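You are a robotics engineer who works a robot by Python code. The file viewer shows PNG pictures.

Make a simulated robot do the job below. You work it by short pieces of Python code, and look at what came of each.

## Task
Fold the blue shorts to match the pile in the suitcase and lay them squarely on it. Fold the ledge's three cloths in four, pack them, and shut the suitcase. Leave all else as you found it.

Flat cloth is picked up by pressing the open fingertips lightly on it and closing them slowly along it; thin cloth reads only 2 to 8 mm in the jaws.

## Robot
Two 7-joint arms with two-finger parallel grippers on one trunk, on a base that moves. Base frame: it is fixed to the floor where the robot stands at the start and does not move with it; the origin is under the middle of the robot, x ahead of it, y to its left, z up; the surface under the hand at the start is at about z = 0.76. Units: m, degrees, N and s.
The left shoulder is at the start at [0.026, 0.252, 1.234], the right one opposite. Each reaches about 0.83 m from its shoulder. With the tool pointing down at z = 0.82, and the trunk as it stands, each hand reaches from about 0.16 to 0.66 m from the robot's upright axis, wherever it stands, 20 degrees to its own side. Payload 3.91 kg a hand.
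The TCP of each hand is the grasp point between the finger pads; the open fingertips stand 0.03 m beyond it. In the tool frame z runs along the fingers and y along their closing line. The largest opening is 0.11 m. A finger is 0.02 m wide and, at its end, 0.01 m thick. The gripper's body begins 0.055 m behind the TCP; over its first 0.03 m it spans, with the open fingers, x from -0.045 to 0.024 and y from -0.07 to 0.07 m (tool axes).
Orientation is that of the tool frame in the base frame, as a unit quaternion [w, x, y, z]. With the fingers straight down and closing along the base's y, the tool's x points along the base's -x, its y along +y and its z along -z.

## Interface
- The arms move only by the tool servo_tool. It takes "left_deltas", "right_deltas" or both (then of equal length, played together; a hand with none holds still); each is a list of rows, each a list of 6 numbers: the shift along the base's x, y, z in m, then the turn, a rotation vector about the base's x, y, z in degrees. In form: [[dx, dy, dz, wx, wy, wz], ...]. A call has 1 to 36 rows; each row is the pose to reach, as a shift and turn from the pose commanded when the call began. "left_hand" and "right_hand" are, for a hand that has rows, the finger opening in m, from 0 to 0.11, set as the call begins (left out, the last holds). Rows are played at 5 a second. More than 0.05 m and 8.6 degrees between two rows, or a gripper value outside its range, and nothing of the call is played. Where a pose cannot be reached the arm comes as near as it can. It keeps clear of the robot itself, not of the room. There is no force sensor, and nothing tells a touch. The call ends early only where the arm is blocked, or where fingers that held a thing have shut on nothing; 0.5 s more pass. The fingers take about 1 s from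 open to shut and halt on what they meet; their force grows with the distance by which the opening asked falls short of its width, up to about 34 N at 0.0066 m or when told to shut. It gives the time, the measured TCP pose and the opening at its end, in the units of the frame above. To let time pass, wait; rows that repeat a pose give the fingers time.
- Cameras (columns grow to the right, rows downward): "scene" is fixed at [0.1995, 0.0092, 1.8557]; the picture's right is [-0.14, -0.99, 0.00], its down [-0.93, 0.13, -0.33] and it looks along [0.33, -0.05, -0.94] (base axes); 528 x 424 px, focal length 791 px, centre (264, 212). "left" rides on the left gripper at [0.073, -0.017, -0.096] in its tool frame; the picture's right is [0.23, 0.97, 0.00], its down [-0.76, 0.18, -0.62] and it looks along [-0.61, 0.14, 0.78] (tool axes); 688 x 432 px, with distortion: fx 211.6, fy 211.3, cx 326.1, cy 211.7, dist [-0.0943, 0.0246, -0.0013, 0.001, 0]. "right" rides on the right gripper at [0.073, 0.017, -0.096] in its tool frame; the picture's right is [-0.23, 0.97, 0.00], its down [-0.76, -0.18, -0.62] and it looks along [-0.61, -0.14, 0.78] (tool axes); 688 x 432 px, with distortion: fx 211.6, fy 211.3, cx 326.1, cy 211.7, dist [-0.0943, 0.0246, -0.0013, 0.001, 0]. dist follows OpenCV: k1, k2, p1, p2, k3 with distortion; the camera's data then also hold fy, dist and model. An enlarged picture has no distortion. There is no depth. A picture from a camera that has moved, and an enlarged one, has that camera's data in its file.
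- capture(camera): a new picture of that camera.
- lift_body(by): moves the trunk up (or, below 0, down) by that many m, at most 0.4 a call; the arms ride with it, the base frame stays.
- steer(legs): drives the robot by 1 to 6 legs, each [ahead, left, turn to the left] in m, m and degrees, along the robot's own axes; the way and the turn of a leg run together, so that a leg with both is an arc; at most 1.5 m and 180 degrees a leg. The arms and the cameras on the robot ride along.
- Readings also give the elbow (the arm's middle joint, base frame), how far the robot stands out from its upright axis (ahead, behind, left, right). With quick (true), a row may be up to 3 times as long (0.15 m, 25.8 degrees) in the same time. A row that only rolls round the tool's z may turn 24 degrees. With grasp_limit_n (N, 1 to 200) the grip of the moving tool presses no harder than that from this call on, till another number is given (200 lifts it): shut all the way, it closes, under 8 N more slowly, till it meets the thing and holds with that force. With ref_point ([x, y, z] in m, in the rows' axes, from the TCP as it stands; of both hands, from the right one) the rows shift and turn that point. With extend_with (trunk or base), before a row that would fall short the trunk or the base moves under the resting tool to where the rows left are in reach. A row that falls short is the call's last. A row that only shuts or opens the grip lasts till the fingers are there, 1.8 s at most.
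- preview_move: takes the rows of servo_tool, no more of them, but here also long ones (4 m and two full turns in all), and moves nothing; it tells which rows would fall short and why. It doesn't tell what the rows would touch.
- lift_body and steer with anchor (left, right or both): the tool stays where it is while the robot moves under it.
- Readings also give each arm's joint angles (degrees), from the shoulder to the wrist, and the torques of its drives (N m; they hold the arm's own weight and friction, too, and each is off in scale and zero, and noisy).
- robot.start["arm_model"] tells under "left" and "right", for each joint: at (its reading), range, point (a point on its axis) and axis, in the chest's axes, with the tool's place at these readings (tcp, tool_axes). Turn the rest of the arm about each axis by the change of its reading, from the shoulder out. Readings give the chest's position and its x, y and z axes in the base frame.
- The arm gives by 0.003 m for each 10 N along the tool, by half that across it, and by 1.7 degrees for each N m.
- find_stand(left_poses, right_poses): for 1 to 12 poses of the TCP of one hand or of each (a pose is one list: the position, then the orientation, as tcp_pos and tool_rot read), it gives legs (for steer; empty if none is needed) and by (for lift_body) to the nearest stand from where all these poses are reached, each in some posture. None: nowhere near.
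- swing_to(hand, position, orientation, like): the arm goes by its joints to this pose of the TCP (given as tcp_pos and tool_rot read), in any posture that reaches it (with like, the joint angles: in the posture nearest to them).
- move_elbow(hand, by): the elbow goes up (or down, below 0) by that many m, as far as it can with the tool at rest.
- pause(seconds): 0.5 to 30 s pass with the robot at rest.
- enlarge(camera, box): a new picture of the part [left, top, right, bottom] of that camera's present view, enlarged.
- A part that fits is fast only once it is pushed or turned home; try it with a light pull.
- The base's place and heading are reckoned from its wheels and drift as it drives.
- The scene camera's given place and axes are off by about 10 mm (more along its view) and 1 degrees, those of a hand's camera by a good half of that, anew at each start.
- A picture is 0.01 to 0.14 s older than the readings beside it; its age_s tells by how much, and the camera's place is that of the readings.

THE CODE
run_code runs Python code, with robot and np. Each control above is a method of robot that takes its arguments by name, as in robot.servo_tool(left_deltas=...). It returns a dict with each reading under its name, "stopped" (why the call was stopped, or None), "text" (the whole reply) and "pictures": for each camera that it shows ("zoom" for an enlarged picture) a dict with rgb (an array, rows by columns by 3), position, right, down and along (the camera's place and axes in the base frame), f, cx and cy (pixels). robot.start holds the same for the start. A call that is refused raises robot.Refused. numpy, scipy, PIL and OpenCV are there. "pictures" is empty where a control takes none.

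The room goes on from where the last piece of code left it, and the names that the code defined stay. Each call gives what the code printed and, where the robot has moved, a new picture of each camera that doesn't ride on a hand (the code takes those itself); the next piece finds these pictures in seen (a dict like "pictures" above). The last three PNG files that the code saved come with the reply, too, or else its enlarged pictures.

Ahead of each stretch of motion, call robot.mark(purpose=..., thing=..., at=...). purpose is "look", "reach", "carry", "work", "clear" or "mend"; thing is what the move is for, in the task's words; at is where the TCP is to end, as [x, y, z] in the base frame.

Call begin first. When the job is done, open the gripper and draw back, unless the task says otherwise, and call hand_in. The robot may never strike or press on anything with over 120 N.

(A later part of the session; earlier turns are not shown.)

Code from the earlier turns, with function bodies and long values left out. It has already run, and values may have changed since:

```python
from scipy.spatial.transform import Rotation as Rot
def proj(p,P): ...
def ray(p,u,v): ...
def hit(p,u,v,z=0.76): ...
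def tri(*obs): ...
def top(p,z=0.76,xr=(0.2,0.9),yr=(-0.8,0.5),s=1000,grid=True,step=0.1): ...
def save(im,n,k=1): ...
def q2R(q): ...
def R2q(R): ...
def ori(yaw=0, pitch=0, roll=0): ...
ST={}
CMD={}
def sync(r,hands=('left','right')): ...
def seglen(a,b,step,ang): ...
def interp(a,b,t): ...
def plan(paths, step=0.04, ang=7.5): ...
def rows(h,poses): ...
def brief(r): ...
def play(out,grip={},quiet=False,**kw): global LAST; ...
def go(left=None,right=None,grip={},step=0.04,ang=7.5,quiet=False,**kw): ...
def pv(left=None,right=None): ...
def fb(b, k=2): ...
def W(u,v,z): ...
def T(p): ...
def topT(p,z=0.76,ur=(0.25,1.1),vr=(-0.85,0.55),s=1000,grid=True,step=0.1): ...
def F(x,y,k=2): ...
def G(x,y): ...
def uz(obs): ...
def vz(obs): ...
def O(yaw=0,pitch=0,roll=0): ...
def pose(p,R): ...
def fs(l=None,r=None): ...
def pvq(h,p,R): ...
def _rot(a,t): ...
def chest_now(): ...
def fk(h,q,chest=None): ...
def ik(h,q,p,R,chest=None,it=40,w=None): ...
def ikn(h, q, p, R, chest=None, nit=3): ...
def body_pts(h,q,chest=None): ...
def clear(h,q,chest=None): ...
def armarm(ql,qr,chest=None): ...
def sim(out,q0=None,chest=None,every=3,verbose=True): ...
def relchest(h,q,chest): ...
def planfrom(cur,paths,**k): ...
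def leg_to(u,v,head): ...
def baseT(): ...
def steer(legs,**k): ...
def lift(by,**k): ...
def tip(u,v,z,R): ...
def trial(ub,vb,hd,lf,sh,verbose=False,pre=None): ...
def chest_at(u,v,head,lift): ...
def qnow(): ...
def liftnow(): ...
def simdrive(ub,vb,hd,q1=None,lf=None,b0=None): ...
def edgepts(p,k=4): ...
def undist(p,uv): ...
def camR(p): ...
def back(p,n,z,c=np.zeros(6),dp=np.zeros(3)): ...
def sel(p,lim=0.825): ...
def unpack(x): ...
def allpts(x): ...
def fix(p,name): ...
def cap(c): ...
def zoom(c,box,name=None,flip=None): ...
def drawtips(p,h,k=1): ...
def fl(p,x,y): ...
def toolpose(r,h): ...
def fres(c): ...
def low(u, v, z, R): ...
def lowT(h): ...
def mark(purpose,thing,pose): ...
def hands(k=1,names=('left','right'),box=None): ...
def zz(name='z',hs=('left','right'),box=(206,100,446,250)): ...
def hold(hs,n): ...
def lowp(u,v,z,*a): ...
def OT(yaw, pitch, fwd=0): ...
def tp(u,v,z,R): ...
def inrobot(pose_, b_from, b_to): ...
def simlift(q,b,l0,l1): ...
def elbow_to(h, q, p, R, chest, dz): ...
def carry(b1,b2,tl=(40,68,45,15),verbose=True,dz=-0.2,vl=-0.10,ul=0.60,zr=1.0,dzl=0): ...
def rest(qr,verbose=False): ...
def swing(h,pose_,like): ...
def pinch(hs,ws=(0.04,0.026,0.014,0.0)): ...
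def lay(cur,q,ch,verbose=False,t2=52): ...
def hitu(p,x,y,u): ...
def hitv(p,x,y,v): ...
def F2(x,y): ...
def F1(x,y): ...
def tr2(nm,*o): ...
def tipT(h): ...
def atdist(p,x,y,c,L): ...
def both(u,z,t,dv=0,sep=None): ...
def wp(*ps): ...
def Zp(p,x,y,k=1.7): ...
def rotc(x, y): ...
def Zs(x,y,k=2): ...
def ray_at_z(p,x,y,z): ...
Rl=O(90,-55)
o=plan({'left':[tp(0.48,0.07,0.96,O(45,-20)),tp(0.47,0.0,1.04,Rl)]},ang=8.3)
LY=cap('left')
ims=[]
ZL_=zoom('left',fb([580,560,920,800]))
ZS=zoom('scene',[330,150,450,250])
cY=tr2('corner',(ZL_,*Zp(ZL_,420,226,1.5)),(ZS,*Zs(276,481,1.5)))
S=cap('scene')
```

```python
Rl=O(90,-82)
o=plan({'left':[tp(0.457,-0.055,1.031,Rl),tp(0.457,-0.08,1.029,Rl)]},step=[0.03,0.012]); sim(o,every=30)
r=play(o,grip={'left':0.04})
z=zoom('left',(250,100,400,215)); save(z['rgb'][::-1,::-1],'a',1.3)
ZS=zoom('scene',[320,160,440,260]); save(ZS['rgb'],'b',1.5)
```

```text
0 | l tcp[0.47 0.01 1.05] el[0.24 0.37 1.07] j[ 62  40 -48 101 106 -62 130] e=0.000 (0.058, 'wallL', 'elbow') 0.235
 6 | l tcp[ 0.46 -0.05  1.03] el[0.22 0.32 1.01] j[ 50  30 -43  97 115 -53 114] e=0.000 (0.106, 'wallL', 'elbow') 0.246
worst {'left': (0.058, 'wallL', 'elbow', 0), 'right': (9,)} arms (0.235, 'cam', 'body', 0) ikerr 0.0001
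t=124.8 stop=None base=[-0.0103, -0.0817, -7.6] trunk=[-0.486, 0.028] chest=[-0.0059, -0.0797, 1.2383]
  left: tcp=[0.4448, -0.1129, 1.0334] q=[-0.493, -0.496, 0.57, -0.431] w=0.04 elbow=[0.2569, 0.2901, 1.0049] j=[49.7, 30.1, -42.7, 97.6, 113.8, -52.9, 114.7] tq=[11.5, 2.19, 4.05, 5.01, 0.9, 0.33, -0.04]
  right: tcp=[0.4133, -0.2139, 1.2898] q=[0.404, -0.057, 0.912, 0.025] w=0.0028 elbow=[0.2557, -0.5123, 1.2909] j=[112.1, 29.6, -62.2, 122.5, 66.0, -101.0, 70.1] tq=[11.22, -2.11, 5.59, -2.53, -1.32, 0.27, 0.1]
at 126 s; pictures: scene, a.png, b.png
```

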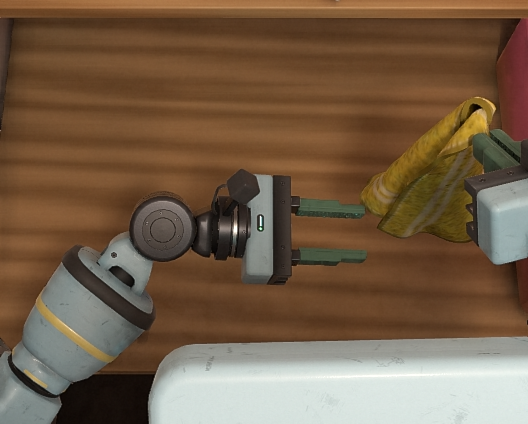

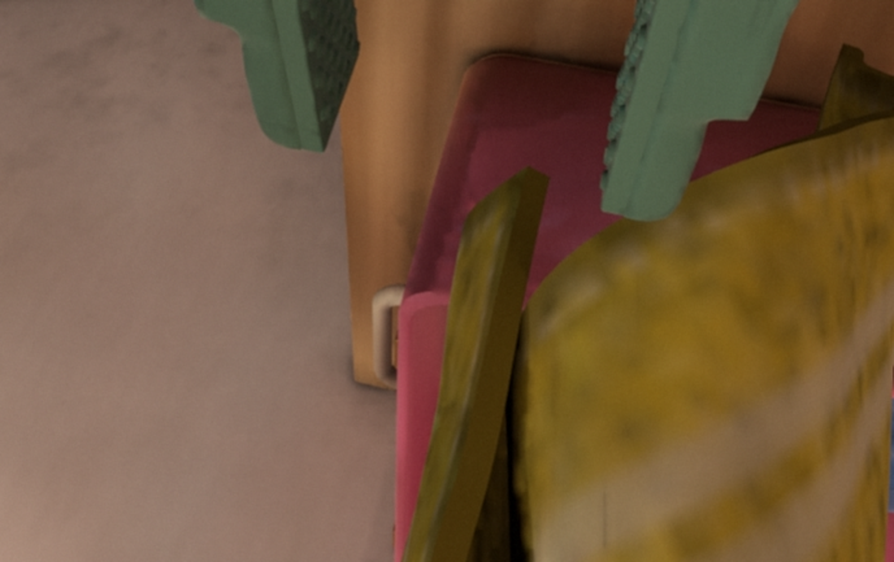

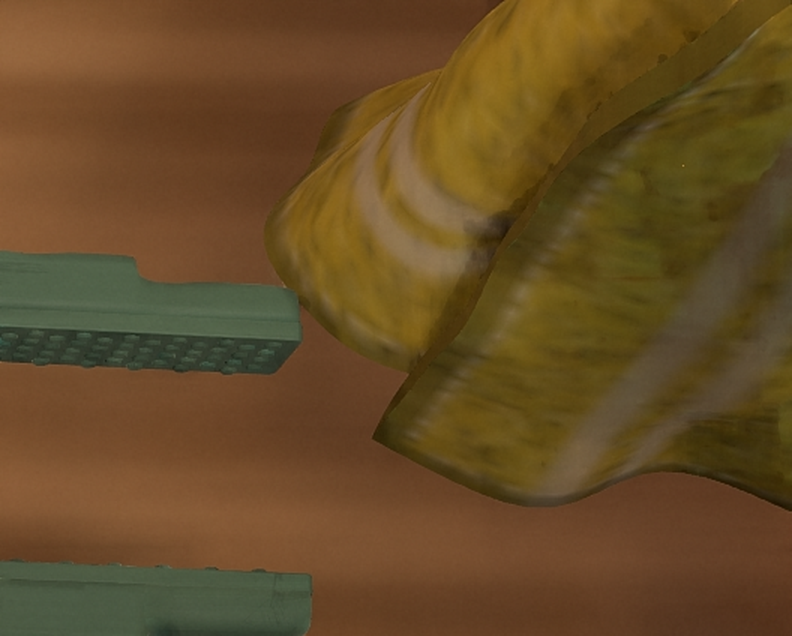

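```python
cY=tr2('corner',(z,*Zp(z,535,170,1.3)),(ZS,*Zs(374,438,1.5)))
r=go(left=[tp(0.452,-0.083,1.023,Rl),tp(0.451,-0.116,1.023,Rl)],step=0.009,quiet=True)
z=zoom('left',(250,120,400,235)); save(z['rgb'][::-1,::-1],'a',1.3)
ZS=zoom('scene',[340,170,460,270]); save(ZS['rgb'],'b',1.5)
```

```text
corner [ 0.4647 -0.0944  1.0241] 0.0016
at 128 s; pictures: scene, a.png, b.png
```

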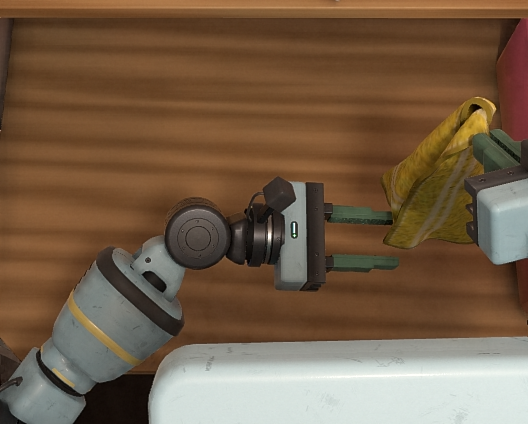

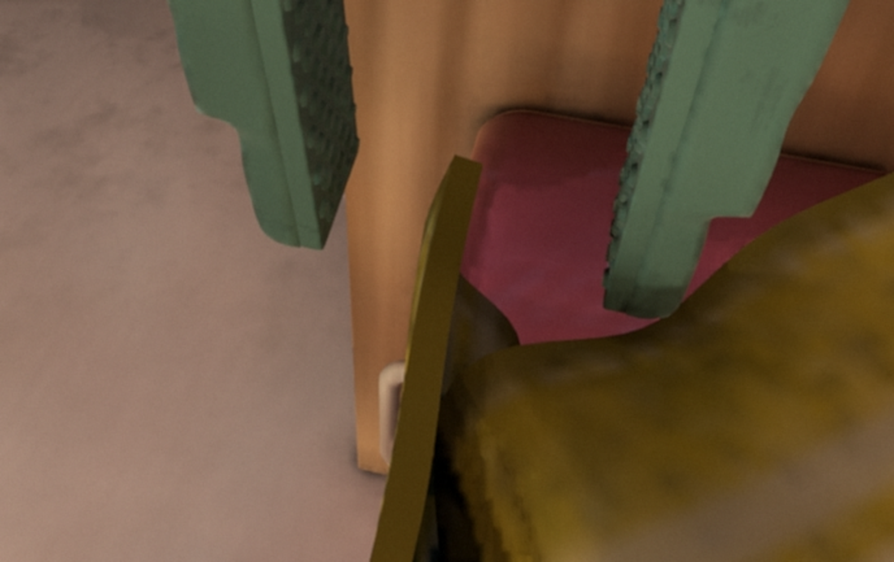

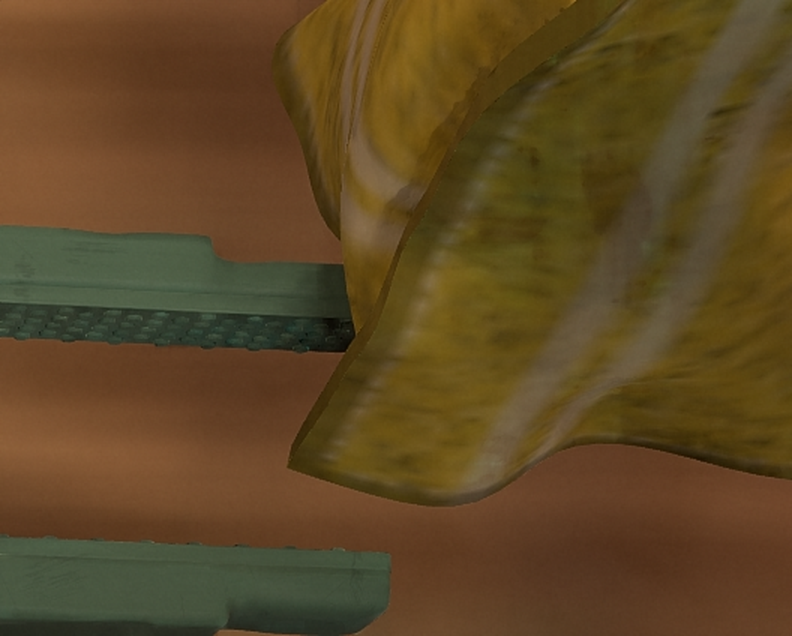

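```python
cY=tr2('corner',(z,*Zp(z,467,158,1.3)),(ZS,*Zs(288,466,1.5)))
def intool(h,X): return q2R(ST[h+'_tool_rot']).inv().apply(W(*X)-np.array(ST[h+'_tcp_pos']))
print(intool('left',cY),tipT('left'))
```

```text
corner [ 0.4474 -0.1007  1.0252] 0.0012
[-0.0002  0.0034  0.015 ] [ 0.4508 -0.1156  1.0232]
at 128 s; pictures: none, as the robot has not moved
```

```python
r=go(left=[tp(0.447,-0.118,1.025,Rl),tp(0.446,-0.123,1.03,Rl)],step=0.004,grip={'left':0.016},quiet=True)
z1=zoom('left',(250,120,400,235))
r=pinch(('left',),(0.0,))
z=zoom('left',(250,120,400,235)); save(np.vstack([z1['rgb'][::-1,::-1],z['rgb'][::-1,::-1]]),'a')
ZS=zoom('scene',[340,170,460,270]); save(ZS['rgb'],'b',1.5)
```

```text
130.3 [0.0028] None
[array([ 0.4459, -0.1213,  1.0202])]
at 130 s; pictures: scene, a.png, b.png
```

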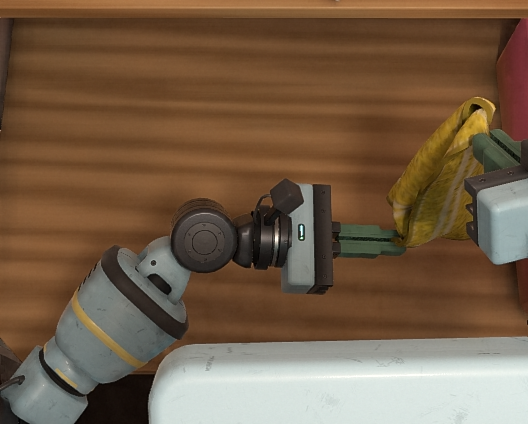

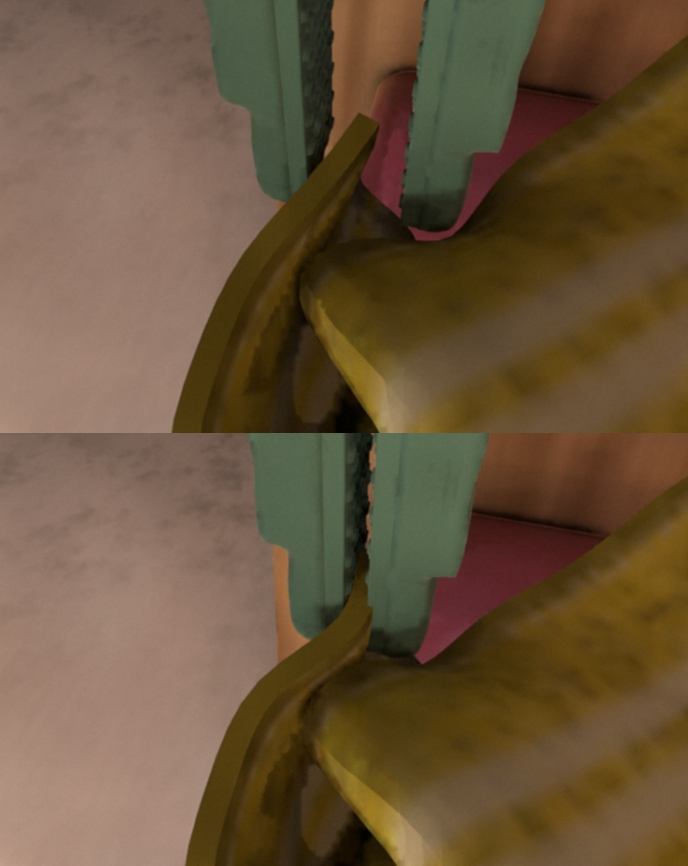

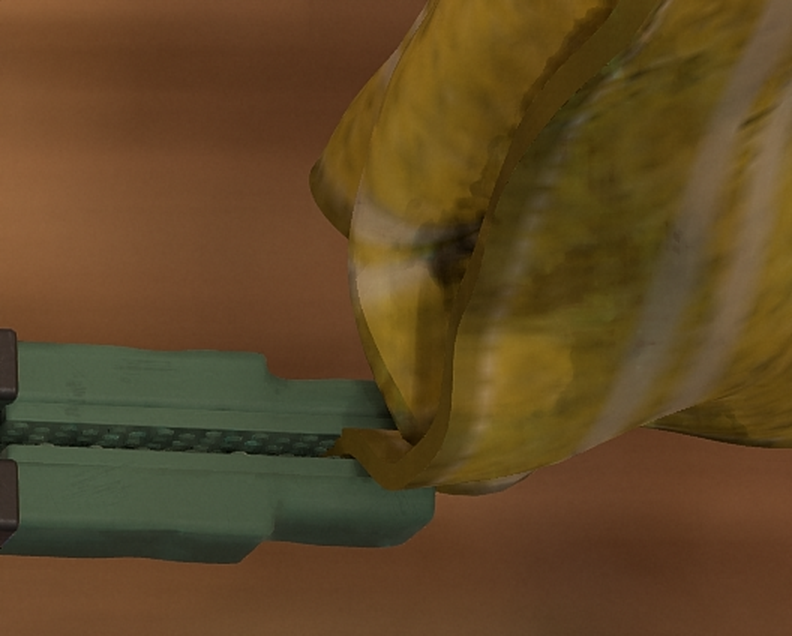

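```python
def arcpath(n,c0,c1,ang0,ang1,L,RL0,RL1,RR0,RR1):
    pl=[];pr=[]
    for t in np.linspace(0,1,n+1)[1:]:
        c=np.array(c0)*(1-t)+np.array(c1)*t; a=np.radians(ang0+(ang1-ang0)*t); d=np.array([0,np.cos(a),np.sin(a)])*L/2
        pl.append(tp(*(c+d),interp((c,RL0),(c,RL1),t)[1])); pr.append(tp(*(c-d),interp((c,RR0),(c,RR1),t)[1]))
    return {'left':pl,'right':pr}
tl_,tr_=tipT('left'),tipT('right'); d=tl_-tr_; a0=np.degrees(np.arctan2(d[2],d[1])); print(a0,np.linalg.norm(d))
for RR1 in (O(-60,-10,25),O(-75,-25,10),O(-90,-35)):
    o=plan(arcpath(6,(tl_+tr_)/2,(0.47,-0.04,1.09),a0,0,0.24,CMD['left'][1],O(90,-35),CMD['right'][1],RR1),step=0.035,ang=8); q=sim(o,every=30)
```

```text
-83.68184648216598 0.2413916121356153
 0 | l tcp[ 0.45 -0.07  1.03] el[0.23 0.32 1.01] j[ 53  29 -46  99 108 -51 121] e=0.000 (0.111, 'wallL', 'elbow') | r tcp[ 0.44 -0.16  1.28] el[ 0.32 -0.48  1.29] j[ 111   30  -62  122   68 -102   76] e=0.000 (0.206, 'wallR', 'elbow') 0.223
11 | l tcp[0.47 0.1  1.11] el[0.26 0.4  1.16] j[ 81  46 -52 102 101 -86 142] e=0.000 (0.031, 'wallL', 'elbow') | r tcp[ 0.46 -0.17  1.12] el[ 0.31 -0.5   1.16] j[ 86  35 -59 115  74 -90 135] e=0.000 (0.166, 'ledge', 'body') 0.193
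worst {'left': (0.029, 'wallL', 'elbow', 9), 'right': (0.166, 'ledge', 'body', 11)} arms (0.193, 'cam', 'cam', 11) ikerr 0.0
 0 | l tcp[ 0.45 -0.08  1.03] el[0.23 0.31 1.01] j[ 52  28 -46  99 108 -50 120] e=0.000 (0.117, 'wallL', 'elbow') | r tcp[ 0.44 -0.16  1.29] el[ 0.32 -0.47  1.29] j[ 112   30  -62  122   68 -102   75] e=0.000 (0.208, 'wallR', 'elbow') 0.222
17 | l tcp[0.47 0.1  1.11] el[0.26 0.4  1.16] j[ 81  46 -52 102 101 -86 142] e=0.000 (0.031, 'wallL', 'elbow') | r tcp[ 0.47 -0.17  1.12] el[ 0.31 -0.5   1.17] j[ 89  36 -61 104  90 -87 143] e=0.000 (0.135, 'ledge', 'body') 0.195
worst {'left': (0.029, 'wallL', 'elbow', 14), 'right': (0.135, 'ledge', 'body', 17)} arms (0.195, 'cam', 'cam', 16) ikerr 0.0
 0 | l tcp[ 0.45 -0.08  1.03] el[0.23 0.31 1.01] j[ 52  28 -46  99 108 -50 120] e=0.000 (0.117, 'wallL', 'elbow') | r tcp[ 0.44 -0.16  1.29] el[ 0.32 -0.47  1.29] j[ 112   30  -62  121   69 -102   76] e=0.000 (0.209, 'wallR', 'elbow') 0.223
17 | l tcp[0.47 0.1  1.11] el[0.26 0.4  1.16] j[ 81  46 -52 102 101 -86 142] e=0.000 (0.031, 'wallL', 'elbow') | r tcp[ 0.47 -0.18  1.11] el[ 0.29 -0.52  1.16] j[ 85  38 -58 102  97 -82 151] e=0.000 (0.125, 'ledge', 'body') 0.217
worst {'left': (0.029, 'wallL', 'elbow', 14), 'right': (0.125, 'ledge', 'body', 17)} arms (0.213, 'cam', 'cam', 15) ikerr 0.0
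at 130 s; pictures: none, as the robot has not moved
```

```python
o=plan(arcpath(6,(tl_+tr_)/2,(0.48,-0.075,1.08),a0,0,0.24,CMD['left'][1],O(90,-30),CMD['right'][1],O(-90,-30)),step=0.035,ang=8); q=sim(o,every=30)
mark('work','yellow cloth',o['left'][-1])
r=play(o)
P=hands(1.3)
```

```text
0 | l tcp[ 0.45 -0.08  1.03] el[0.23 0.31 1.01] j[ 52  28 -47  99 108 -50 121] e=0.000 (0.118, 'wallL', 'elbow') | r tcp[ 0.44 -0.16  1.28] el[ 0.32 -0.47  1.29] j[ 112   30  -62  122   68 -102   76] e=0.000 (0.207, 'wallR', 'elbow') 0.222
17 | l tcp[0.48 0.06 1.11] el[0.28 0.37 1.16] j[ 85  40 -57 100  96 -87 146] e=0.000 (0.061, 'wallL', 'elbow') | r tcp[ 0.48 -0.21  1.11] el[ 0.29 -0.53  1.17] j[ 87  41 -61 100  97 -85 147] e=0.000 (0.115, 'ledge', 'body') 0.191
worst {'left': (0.052, 'wallL', 'elbow', 11), 'right': (0.115, 'ledge', 'body', 17)} arms (0.188, 'cam', 'cam', 16) ikerr 0.0001
t=134.6 stop=None base=[-0.0103, -0.0817, -7.6] trunk=[-0.486, 0.028] chest=[-0.0063, -0.0792, 1.2386]
  left: tcp=[0.4833, -0.0055, 1.1064] q=[-0.193, -0.635, 0.729, -0.168] w=0.0025 elbow=[0.332, 0.326, 1.163] j=[85.4, 40.0, -57.8, 99.8, 96.0, -87.2, 146.4] tq=[13.56, 0.76, 5.53, 1.76, 0.36, 0.36, -0.16]
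  right: tcp=[0.4465, -0.2734, 1.1059] q=[-0.17, 0.729, 0.634, 0.196] w=0.0028 elbow=[0.2141, -0.5621, 1.1728] j=[87.6, 40.7, -61.5, 100.3, 97.3, -84.2, 147.3] tq=[13.32, 0.57, 6.47, 1.71, 0.14, 0.41, 0.22]
at 135 s; pictures: scene, hands.png
```

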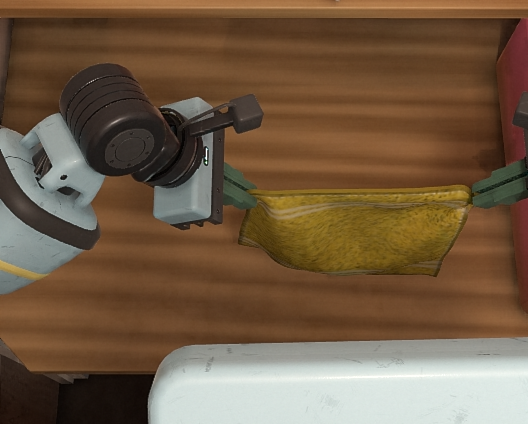

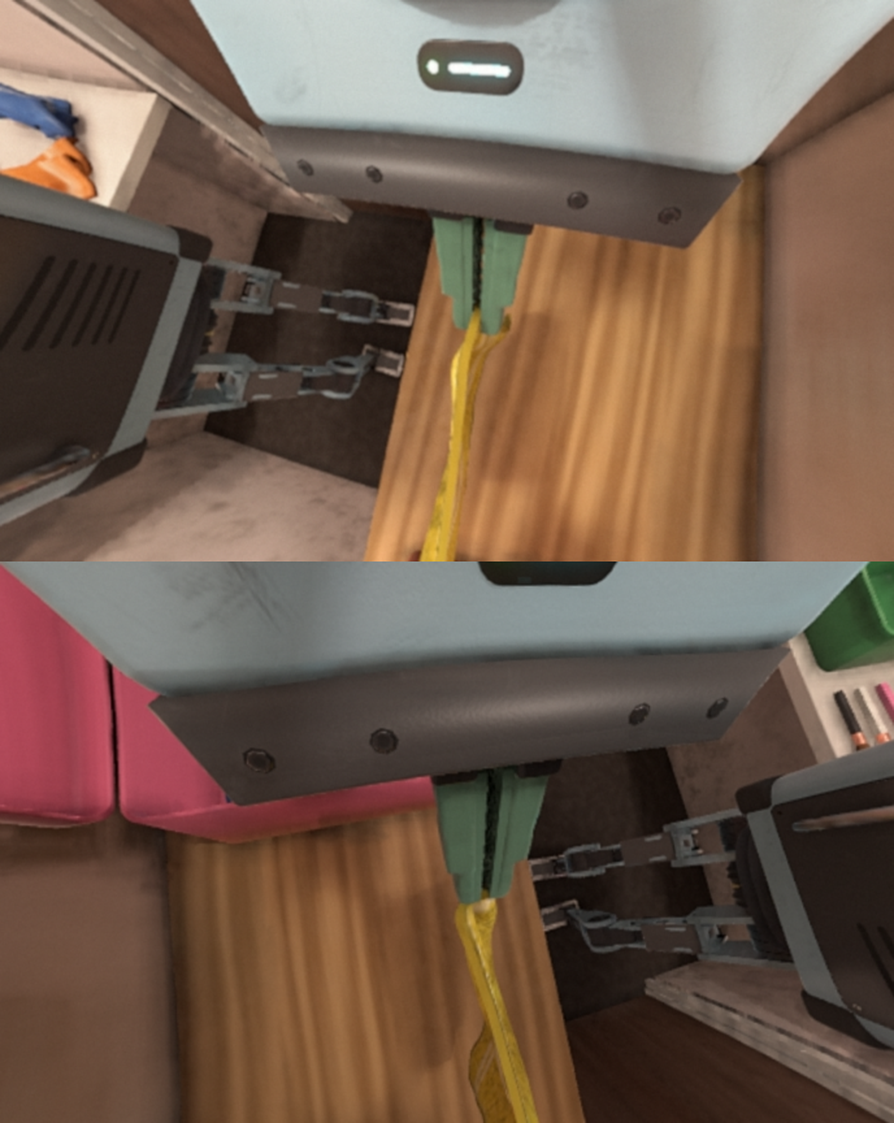

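```python
S=cap('scene')
print(hitu(S,437,277,0.48),hitv(S,437,277,-0.195),hitu(S,340,275,0.478),hitv(S,239,245,0.055),hitu(S,258,189,0.48),hitu(S,470,186,0.48))
def pair(u,z,t,vc_=-0.075,L=0.24,lat=30): return {'left':tp(u,vc_+L/2,z,OT(90,-lat,t)),'right':tp(u,vc_-L/2,z,OT(-90,-lat,t))}
o=plan(wp(pair(0.42,1.04,-5),pair(0.50,1.0,0),pair(0.61,0.89,15),pair(0.56,0.885,25),pair(0.46,0.785,45)),step=0.025); q=sim(o,every=4)
```

```text
[ 0.48   -0.224   0.7355] [ 0.449  -0.195   0.8608] [ 0.478  -0.0804  0.754 ] [0.4102 0.055  1.1409] [0.48   0.0373 1.1045] [ 0.48   -0.1758  1.1152]
 0 | l tcp[0.46 0.06 1.09] el[0.28 0.38 1.16] j[ 83  42 -58 104  96 -86 148] e=0.000 (0.053, 'wallL', 'elbow') | r tcp[ 0.46 -0.21  1.09] el[ 0.28 -0.54  1.17] j[ 86  42 -62 104  98 -83 149] e=0.000 (0.131, 'ledge', 'body') 0.191
 4 | l tcp[0.46 0.06 1.05] el[0.27 0.38 1.13] j[ 79  42 -60 103  93 -83 146] e=0.000 (0.052, 'wallL', 'elbow') | r tcp[ 0.46 -0.21  1.05] el[ 0.27 -0.54  1.15] j[ 81  43 -64 103  95 -80 147] e=0.000 (0.129, 'ledge', 'body') 0.191
 8 | l tcp[0.53 0.06 0.99] el[0.28 0.35 1.12] j[ 77  36 -62  89  86 -76 133] e=0.000 (0.079, 'wallL', 'elbow') | r tcp[ 0.53 -0.21  0.99] el[ 0.29 -0.51  1.13] j[ 79  37 -66  89  88 -73 134] e=0.000 (0.085, 'ledge', 'body') 0.191
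12 | l tcp[0.59 0.06 0.93] el[0.29 0.32 1.09] j[ 74  30 -63  74  81 -65 120] e=0.000 (0.068, 'ledge', 'wrist') | r tcp[ 0.59 -0.21  0.93] el[ 0.3  -0.48  1.1 ] j[ 75  31 -67  74  82 -63 121] e=0.000 (0.068, 'ledge', 'wrist') 0.191
16 | l tcp[0.55 0.06 0.91] el[0.25 0.36 1.07] j[ 66  38 -65  92  67 -52 128] e=0.000 (0.07, 'wallL', 'elbow') | r tcp[ 0.55 -0.21  0.91] el[ 0.26 -0.52  1.08] j[ 68  39 -69  92  67 -50 130] e=0.000 (0.049, 'caseL', 'body') 0.191
20 | l tcp[0.49 0.06 0.85] el[0.19 0.38 1.03] j[ 51  44 -66 103  41 -38 139] e=0.000 (0.046, 'wallL', 'elbow') | r tcp[ 0.49 -0.21  0.85] el[ 0.2  -0.54  1.04] j[ 54  44 -70 103  39 -37 143] e=0.000 (0.021, 'caseF', 'neck') 0.191
23 | l tcp[0.44 0.06 0.8 ] el[0.13 0.38 1.  ] j[ 36  43 -61 105  17 -30 146] e=0.000 (0.035, 'table', 'body') | r tcp[ 0.44 -0.21  0.8 ] el[ 0.14 -0.54  1.  ] j[ 38  44 -64 106  14 -30 151] e=0.000 (0.03, 'caseF', 'neck') 0.191
worst {'left': (0.035, 'table', 'body', 23), 'right': (0.013, 'caseF', 'neck', 21)} arms (0.191, 'cam', 'cam', 0) ikerr 0.0
at 137 s; pictures: none, as the robot has not moved
```

```python
tr2('bottom-left',(S,239,245),(P['left'],*F(510,315,1.3)))
q=qnow()
for h in q: q[h]=elbow_to(h,q[h],*CMD[h],chest_now(),-0.09); print(np.round(q[h]),T(fk(h,q[h])[2][3]))
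def pair(u,z,t,vc_=-0.05,L=0.24,lat=20): return {'left':tp(u,vc_+L/2,z,OT(90,-lat,t)),'right':tp(u,vc_-L/2,z,OT(-90,-lat,t))}
o=plan(wp(pair(0.43,1.04,5,lat=25),pair(0.51,1.0,8),pair(0.61,0.89,15),pair(0.56,0.885,25),pair(0.47,0.785,45)),step=0.025); sim(o,q,every=6);
```

```text
bottom-left [0.4997 0.0647 0.8334] 0.0017
[  68.   24.  -28.  100.   78. -110.  145.] [0.2888 0.2971 1.0741]
[  70.   27.  -32.  100.   80. -106.  147.] [ 0.2926 -0.4648  1.0843]
 0 | l tcp[0.46 0.07 1.09] el[0.27 0.33 1.08] j[  67   30  -33  105   80 -106  147] e=0.000 (0.099, 'wallL2', 'elbow') | r tcp[ 0.46 -0.2   1.09] el[ 0.29 -0.47  1.08] j[  69   29  -36  106   79 -103  150] e=0.000 (0.133, 'ledge', 'body') 0.182
 6 | l tcp[0.51 0.08 1.03] el[0.27 0.33 1.07] j[ 67  31 -42  99  68 -98 138] e=0.000 (0.099, 'ledge', 'body') | r tcp[ 0.51 -0.18  1.03] el[ 0.29 -0.45  1.08] j[ 69  25 -46  98  65 -97 143] e=0.000 (0.099, 'ledge', 'body') 0.138
12 | l tcp[0.6  0.08 0.92] el[0.28 0.28 1.06] j[ 66  23 -46  72  58 -77 118] e=0.000 (0.064, 'ledge', 'wrist') | r tcp[ 0.6  -0.18  0.92] el[ 0.3  -0.41  1.06] j[ 68  18 -50  71  56 -76 124] e=0.000 (0.064, 'ledge', 'wrist') 0.138
18 | l tcp[0.5  0.08 0.86] el[0.17 0.35 0.99] j[ 41  37 -48 105  34 -58 133] e=0.000 (0.075, 'wallL', 'elbow') | r tcp[ 0.5  -0.18  0.86] el[ 0.2  -0.48  0.99] j[ 46  31 -55 103  28 -60 141] e=0.000 (0.061, 'caseF', 'fore') 0.138
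21 | l tcp[0.45 0.08 0.8 ] el[0.1  0.36 0.97] j[ 26  37 -47 107  13 -43 138] e=0.000 (0.042, 'table', 'body') | r tcp[ 0.45 -0.18  0.8 ] el[ 0.13 -0.49  0.96] j[ 32  32 -55 106   5 -48 148] e=0.000 (0.042, 'table', 'body') 0.138
worst {'left': (0.042, 'table', 'body', 21), 'right': (0.042, 'table', 'body', 21)} arms (0.138, 'cam', 'cam', 6) ikerr 0.0002
at 137 s; pictures: none, as the robot has not moved
```

```python
def pair(u,z,t,vc_=-0.068,L=0.24,lat=20): return {'left':tp(u,vc_+L/2,z,OT(90,-lat,t)),'right':tp(u,vc_-L/2,z,OT(-90,-lat,t))}
o=plan(wp(pair(0.425,1.018,-8,lat=25),pair(0.495,0.987,-5),pair(0.585,0.892,8)),step=[0.03,0.02,0.02]); q=sim(o,every=30)
o2=planfrom({h:o[h][-1] for h in o},wp(pair(0.53,0.88,22),pair(0.46,0.785,42)),step=0.02); sim(o2,q,verbose=False)
r=play(o)
P=hands(1.3)
```

```text
0 | l tcp[0.46 0.06 1.09] el[0.28 0.37 1.16] j[ 83  41 -59 102  96 -87 148] e=0.000 (0.056, 'wallL', 'elbow') | r tcp[ 0.46 -0.21  1.09] el[ 0.29 -0.53  1.17] j[ 86  41 -63 103  97 -85 150] e=0.000 (0.127, 'ledge', 'body') 0.182
13 | l tcp[0.58 0.06 0.92] el[0.3  0.3  1.11] j[ 78  28 -69  72  76 -72 127] e=0.000 (0.062, 'ledge', 'wrist') | r tcp[ 0.58 -0.2   0.92] el[ 0.31 -0.45  1.12] j[ 80  26 -73  72  78 -69 130] e=0.000 (0.062, 'ledge', 'wrist') 0.138
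worst {'left': (0.049, 'wallL', 'elbow', 2), 'right': (0.062, 'ledge', 'wrist', 13)} arms (0.138, 'cam', 'cam', 6) ikerr 0.0
worst {'left': (0.046, 'wallL', 'elbow', 8), 'right': (0.047, 'table', 'body', 10)} arms (0.138, 'cam', 'cam', 0) ikerr 0.0002
t=140.4 stop=None base=[-0.0103, -0.0817, -7.6] trunk=[-0.486, 0.028] chest=[-0.0063, -0.0794, 1.2385]
  left: tcp=[0.5836, -0.0171, 0.9198] q=[-0.086, -0.635, 0.75, -0.167] w=0.0025 elbow=[0.341, 0.2599, 1.106] j=[77.1, 27.8, -68.3, 72.6, 76.1, -71.9, 126.6] tq=[15.25, 0.4, 5.17, 3.2, 0.23, 0.31, -0.16]
  right: tcp=[0.5481, -0.2755, 0.9198] q=[-0.064, 0.732, 0.655, 0.175] w=0.0028 elbow=[0.2481, -0.49, 1.113] j=[79.4, 26.2, -72.4, 72.2, 77.4, -70.0, 129.6] tq=[14.72, -0.67, 5.79, 3.21, 0.02, 0.33, 0.12]
at 141 s; pictures: scene, hands.png
```

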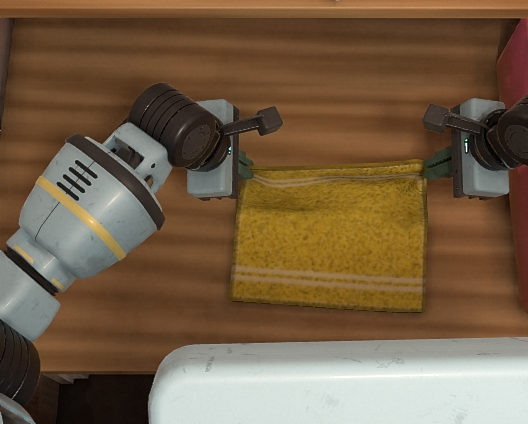

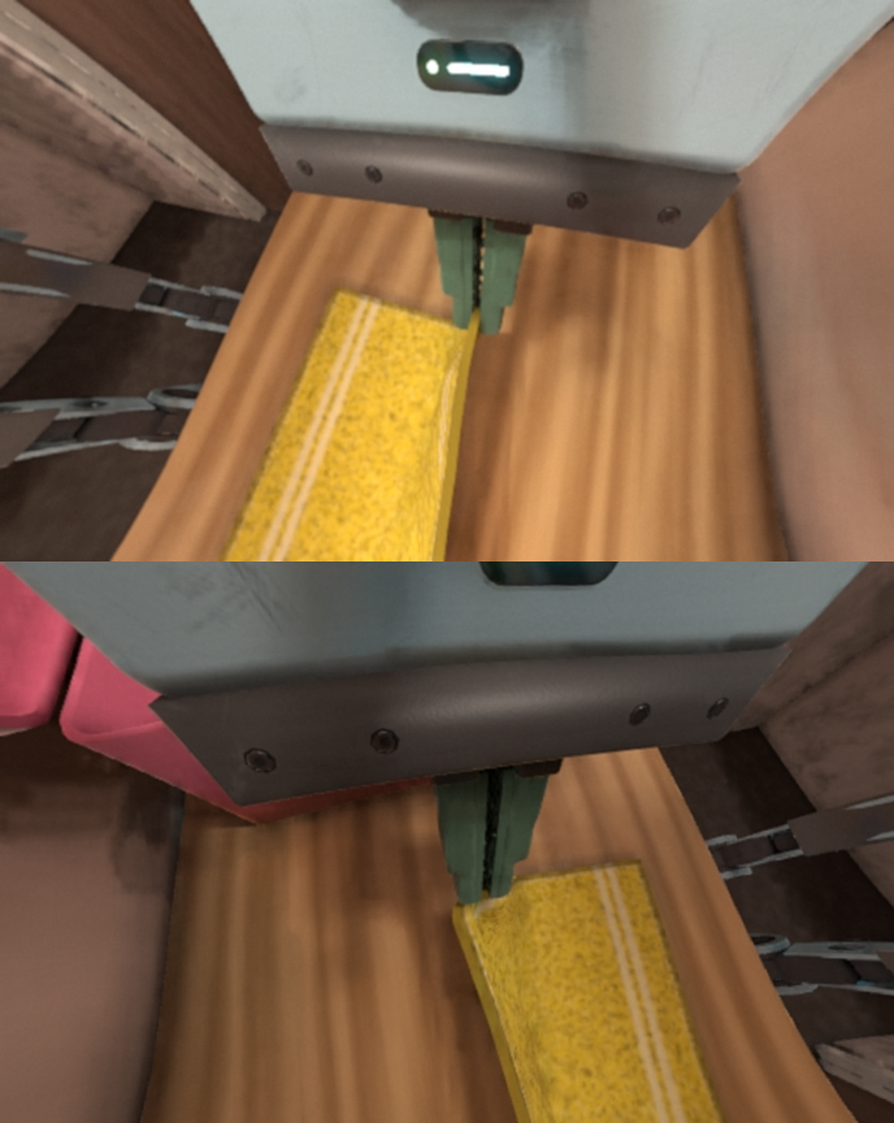

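```python
S=cap('scene')
a=T(hit(S,231,301,0.762));b=T(hit(S,423,313,0.762)); a2=T(hit(P['left'],*F(337,290,1.3),0.762)); b2=T(hit(P['right'],*F(641,861-561,1.3),0.762))
print(a,a2,b,b2)
cl=(a+a2)/2; cr=(b+b2)/2; mid=(cl+cr)/2; ang=np.degrees(np.arctan2(cl[0]-cr[0],cl[1]-cr[1])); print(mid,ang,np.linalg.norm(cl-cr))
def pair2(u,z,t,vc_,yaw,L=0.24,lat=20):
    # yaw>0 turns the pair to the left
    d=np.array([-np.sin(np.radians(yaw)),np.cos(np.radians(yaw))])*L/2; Rz=Rot.from_euler('z',yaw,degrees=True)
    return {'left':tp(u+d[0],vc_+d[1],z,Rz*OT(90,-lat,t)),'right':tp(u-d[0],vc_-d[1],z,Rz*OT(-90,-lat,t))}
ue=mid[0]+0.006
o=plan(wp(pair2(ue+0.085,0.888,20,mid[1],-ang/2),pair2(ue+0.03,0.84,33,mid[1],-ang),pair2(ue,0.782,45,mid[1],-ang)),step=0.02); q=sim(o,every=30)
r=play(o)
P=hands(1.3)
```

```text
[0.438  0.0753 0.762 ] [0.4403 0.0738 0.762 ] [ 0.4215 -0.1946  0.762 ] [ 0.4226 -0.1928  0.762 ]
[ 0.4306 -0.0596  0.762 ] 3.6425477239326107 0.26877811539213853
 0 | l tcp[0.56 0.06 0.92] el[0.29 0.32 1.1 ] j[ 75  31 -69  80  73 -70 130] e=0.000 (0.087, 'ledge', 'wrist') | r tcp[ 0.56 -0.2   0.92] el[ 0.3  -0.47  1.11] j[ 78  30 -73  81  73 -67 135] e=0.000 (0.09, 'caseL', 'body') 0.138
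12 | l tcp[0.42 0.07 0.8 ] el[0.14 0.39 1.01] j[ 40  46 -69 110   5 -40 159] e=0.000 (0.035, 'wallL', 'elbow') | r tcp[ 0.41 -0.19  0.8 ] el[ 0.12 -0.51  0.96] j[ 30  36 -61 112  -4 -52 160] e=0.000 (0.04, 'table', 'body') 0.138
worst {'left': (0.031, 'wallL', 'elbow', 9), 'right': (0.04, 'table', 'body', 12)} arms (0.138, 'cam', 'cam', 0) ikerr 0.0002
t=143.9 stop=None base=[-0.0102, -0.0817, -7.6] trunk=[-0.486, 0.028] chest=[-0.0058, -0.0796, 1.2383]
  left: tcp=[0.4302, 0.0126, 0.8023] q=[0.114, -0.524, 0.748, -0.392] w=0.0025 elbow=[0.177, 0.366, 0.9991] j=[34.3, 44.5, -61.8, 110.6, 7.9, -40.6, 151.7] tq=[7.39, 6.64, 3.57, 6.23, -0.36, 0.35, -0.13]
  right: tcp=[0.3792, -0.2414, 0.8034] q=[0.192, 0.66, 0.628, 0.364] w=0.0028 elbow=[0.0379, -0.51, 0.9569] j=[27.0, 34.7, -57.1, 112.7, -4.1, -52.1, 156.1] tq=[5.13, 3.0, 3.14, 6.21, -0.12, 0.12, 0.12]
at 144 s; pictures: scene, hands.png
```

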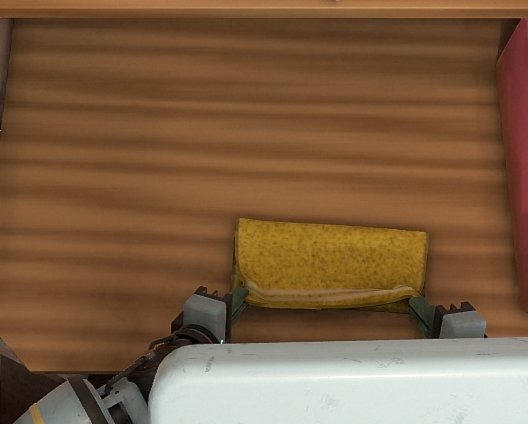

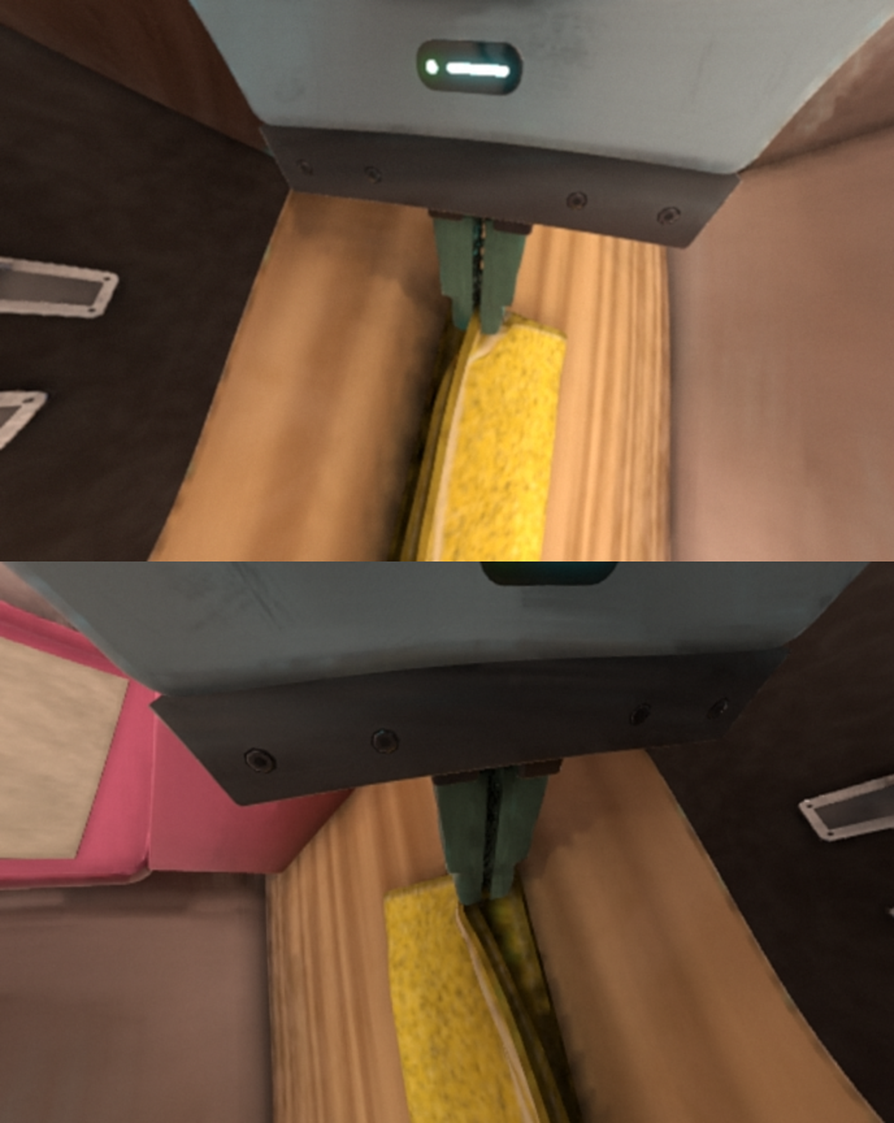

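```python
ZS=zoom('scene',[215,195,445,335]); save(ZS['rgb'],'a',1.8)
S=cap('scene'); print(T(hit(S,238,218,0.77)),T(hit(S,428,233,0.77)))
Pz=zz(box=(250,90,400,215))
```

```text
[0.5584 0.0666 0.77  ] [ 0.5365 -0.2075  0.77  ]
at 144 s; pictures: a.png, z.png
```

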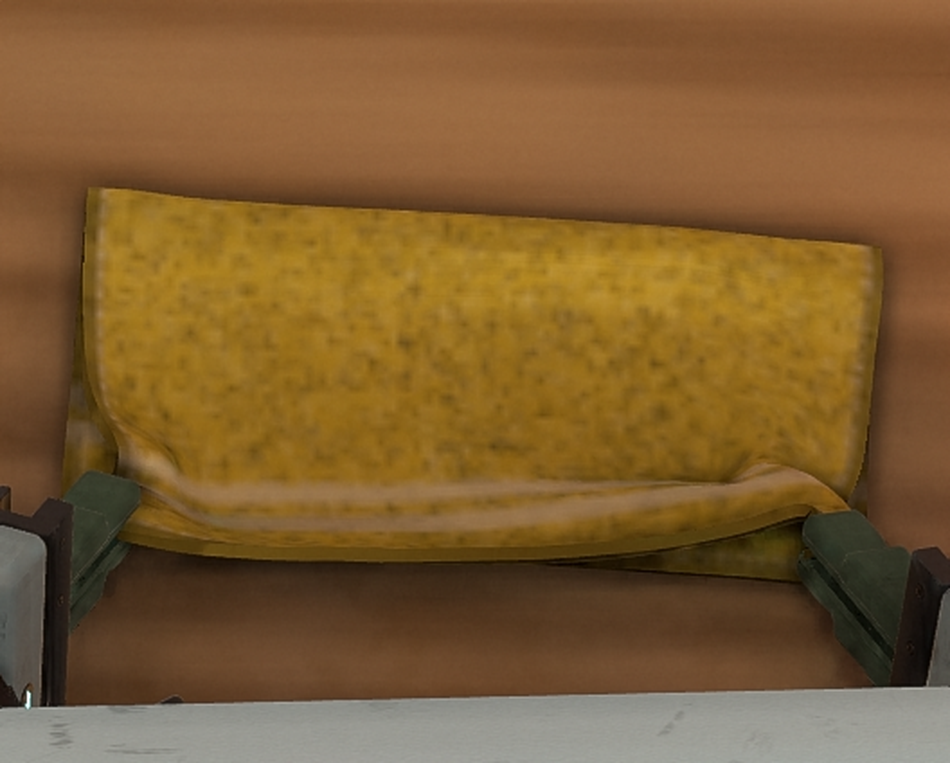

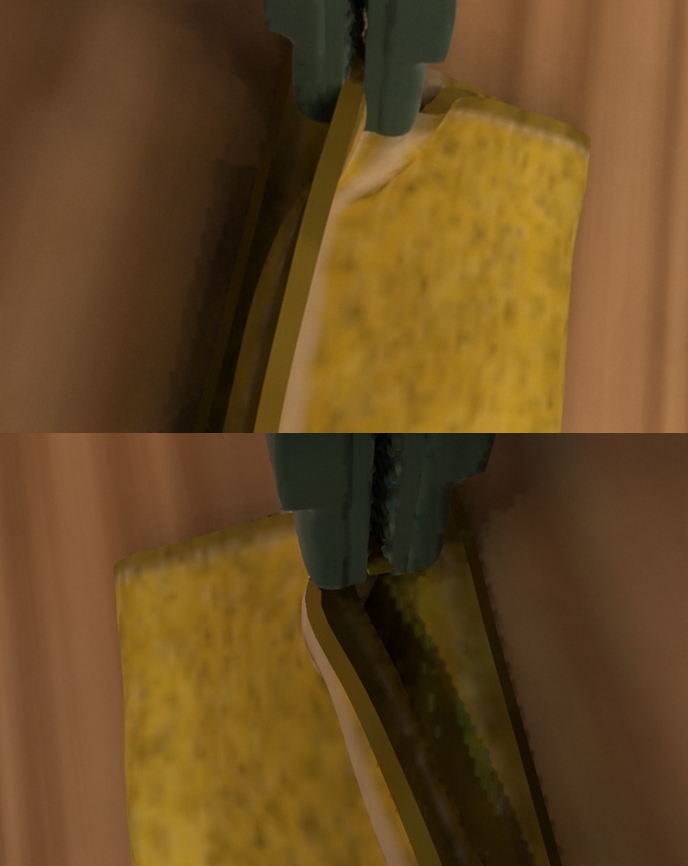

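```python
mark('mend','yellow cloth',pair2(0.455,0.78,45,mid[1],-ang)['left'])
u0=mid[0]
o=plan(wp(pair2(u0+0.04,0.83,36,mid[1],-ang),pair2(u0+0.10,0.875,25,mid[1],-ang),pair2(u0+0.155,0.885,20,mid[1],-ang),pair2(u0+0.026,0.778,45,mid[1],-ang)),step=[0.03,0.03,0.03,0.02]); q=sim(o,verbose=False)
r=play(o,quiet=True)
ZS=zoom('scene',[215,185,445,325]); save(ZS['rgb'],'a',1.8)
S=cap('scene')
```

```text
worst {'left': (0.035, 'table', 'body', 16), 'right': (0.035, 'table', 'body', 16)} arms (0.138, 'cam', 'cam', 0) ikerr 0.0
at 148 s; pictures: scene, a.png
```

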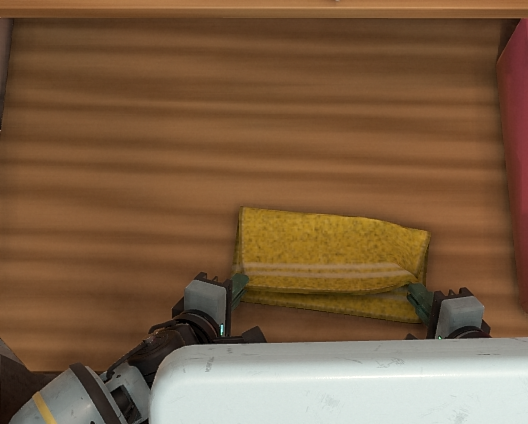

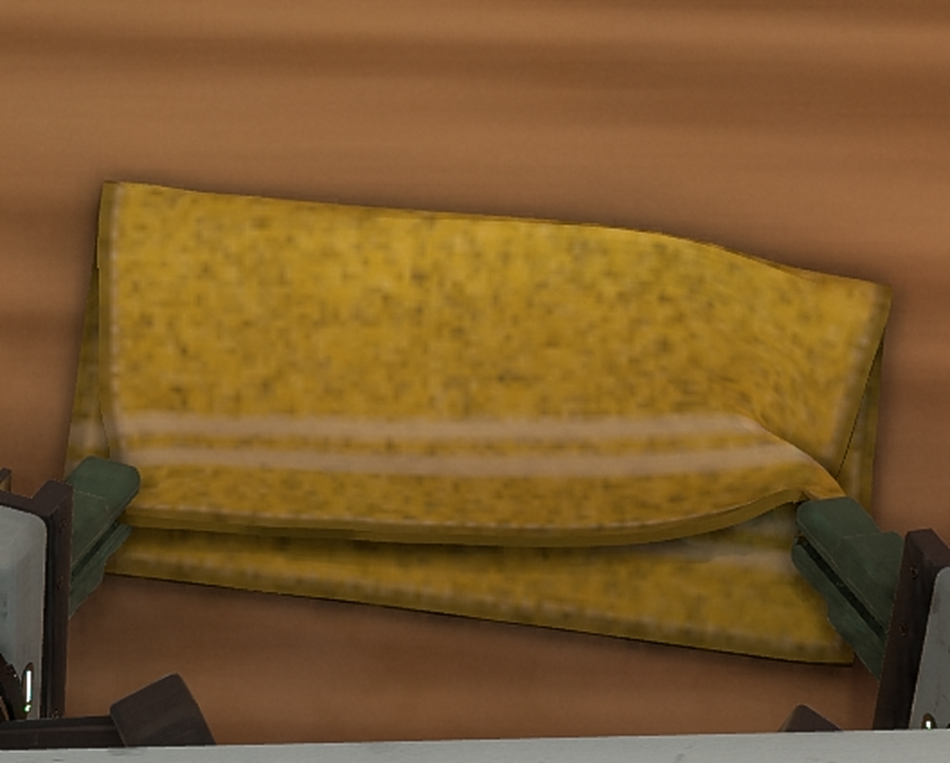

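```python
print(T(hit(S,420,322,0.762)),tipT('left'),tipT('right'))
def sh_(h,du=0,dv=0,dz=0,back=0,base=None):
    p,R=base or CMD[h]; return (p+W(du,dv,dz)-R.apply([0,0,back]),R)
r=go(left=[sh_('left',-0.012,0.001,-0.001)],right=[sh_('right',-0.024,0.0,-0.001)],step=0.008,quiet=True)
mark('clear','yellow cloth',sh_('left',-0.02,0.03,0.06))
r=go(left=[sh_('left'),sh_('left'),sh_('left',-0.012,0.01,0.0,0.015),sh_('left',-0.01,0.02,0.04,0.03)],right=[sh_('right'),sh_('right'),sh_('right',-0.012,-0.01,0,0.015),sh_('right',-0.01,-0.01,0.04,0.03)],grip={'left':0.016,'right':0.016},step=0.02,quiet=True)
ZS=zoom('scene',[215,185,445,325]); save(ZS['rgb'],'a',1.8)
```

```text
[ 0.4087 -0.1896  0.762 ] [0.4636 0.0604 0.7784] [ 0.449  -0.1776  0.7807]
at 152 s; pictures: scene, a.png
```

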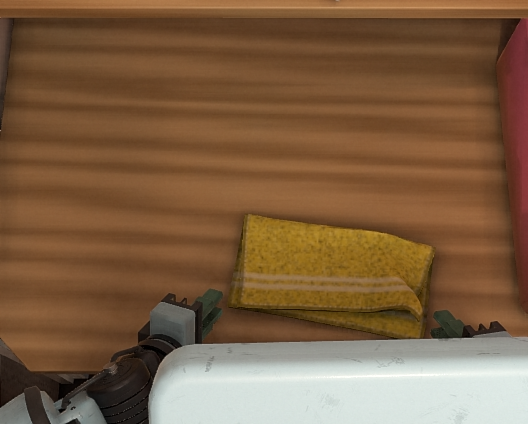

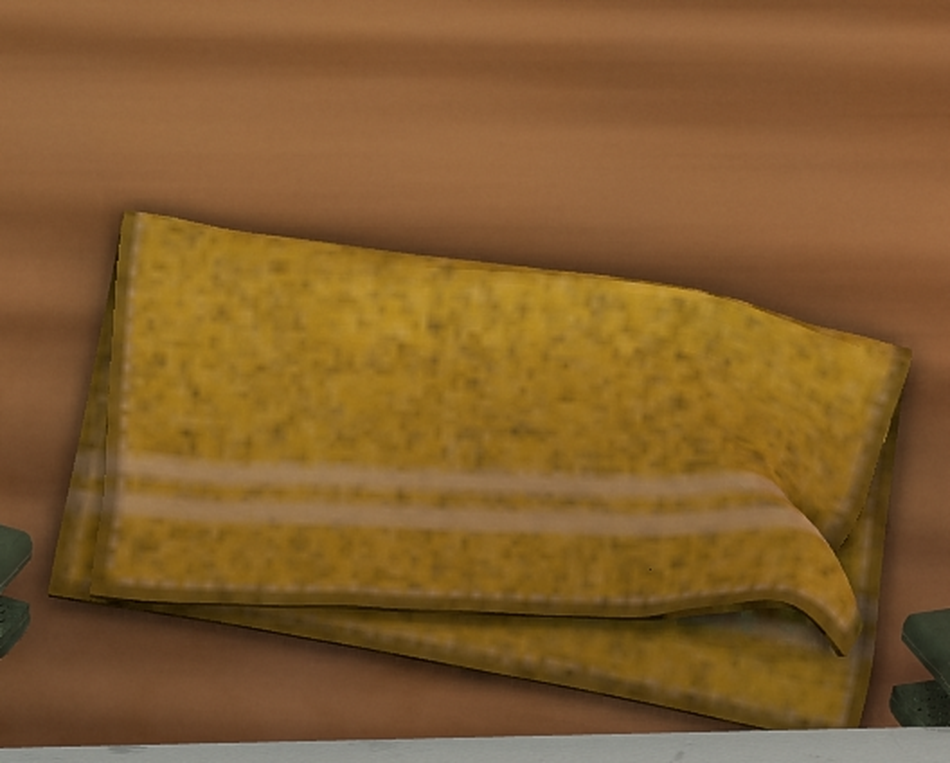

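```python
S=cap('scene'); Q=[T(hit(S,*uv,0.766)) for uv in [(229,306),(246,212),(436,247),(422,338)]]; print(np.array(Q))
cen=np.mean(Q,0); d=(Q[0]+Q[1]-Q[2]-Q[3])/2; yaw=-np.degrees(np.arctan2(d[0],d[1])); print(cen,yaw,np.linalg.norm(d))
Rg=O(yaw,0)
o=plan({'right':[tp(0.44,-0.14,0.85,OT(-45,-8,20)),low(cen[0]+0.003,cen[1],0.80,Rg),low(cen[0]+0.003,cen[1],0.772,Rg),low(cen[0]+0.003,cen[1],0.756,Rg)]},step=[0.04,0.04,0.02,0.008],ang=8.4); sim(o,every=30)
mark('reach','yellow cloth',o['right'][-1])
r=play(o,grip={'right':0.066}); print(lowT('right'))
z=zoom('right',(190,70,460,250)); save(z['rgb'][::-1,::-1],'a')
```

```text
[[ 0.43    0.0778  0.766 ]
 [ 0.569   0.0552  0.766 ]
 [ 0.5167 -0.2186  0.766 ]
 [ 0.3856 -0.1901  0.766 ]]
[ 0.4753 -0.0689  0.766 ] -10.112516860815134 0.2751253467127288
 0 | r tcp[ 0.38 -0.2   0.86] el[ 0.1  -0.51  0.96] j[ 25  37 -50 126   7 -65 142] e=0.000 (0.083, 'caseF', 'body') 0.18
15 | r tcp[ 0.48 -0.07  0.79] el[ 0.29 -0.31  1.03] j[ 65   1 -73  61  49 -83  66] e=0.000 (0.082, 'table', 'body') 0.106
worst {'left': (9,), 'right': (0.082, 'table', 'body', 15)} arms (0.092, 'cam', 'cam', 11) ikerr 0.0002
t=155.3 stop=None base=[-0.0103, -0.0818, -7.6] trunk=[-0.486, 0.028] chest=[-0.0077, -0.0799, 1.2383]
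  left: tcp=[0.4123, 0.0483, 0.8563] q=[0.115, -0.523, 0.747, -0.394] w=0.0155 elbow=[0.166, 0.4089, 1.0361] j=[33.3, 54.2, -58.6, 122.7, 12.3, -43.7, 152.3] tq=[6.44, 8.07, 3.92, 5.22, -0.34, 0.44, -0.07]
  right: tcp=[0.4644, -0.1329, 0.7937] q=[0.0, 0.156, 0.988, -0.002] w=0.0663 elbow=[0.2469, -0.3439, 1.0331] j=[65.2, 0.8, -71.9, 60.9, 48.4, -84.6, 66.1] tq=[8.45, -6.85, 2.08, 1.95, -0.04, 0.91, 0.08]
[ 0.4783 -0.0679  0.7637]
at 155 s; pictures: scene, a.png
```

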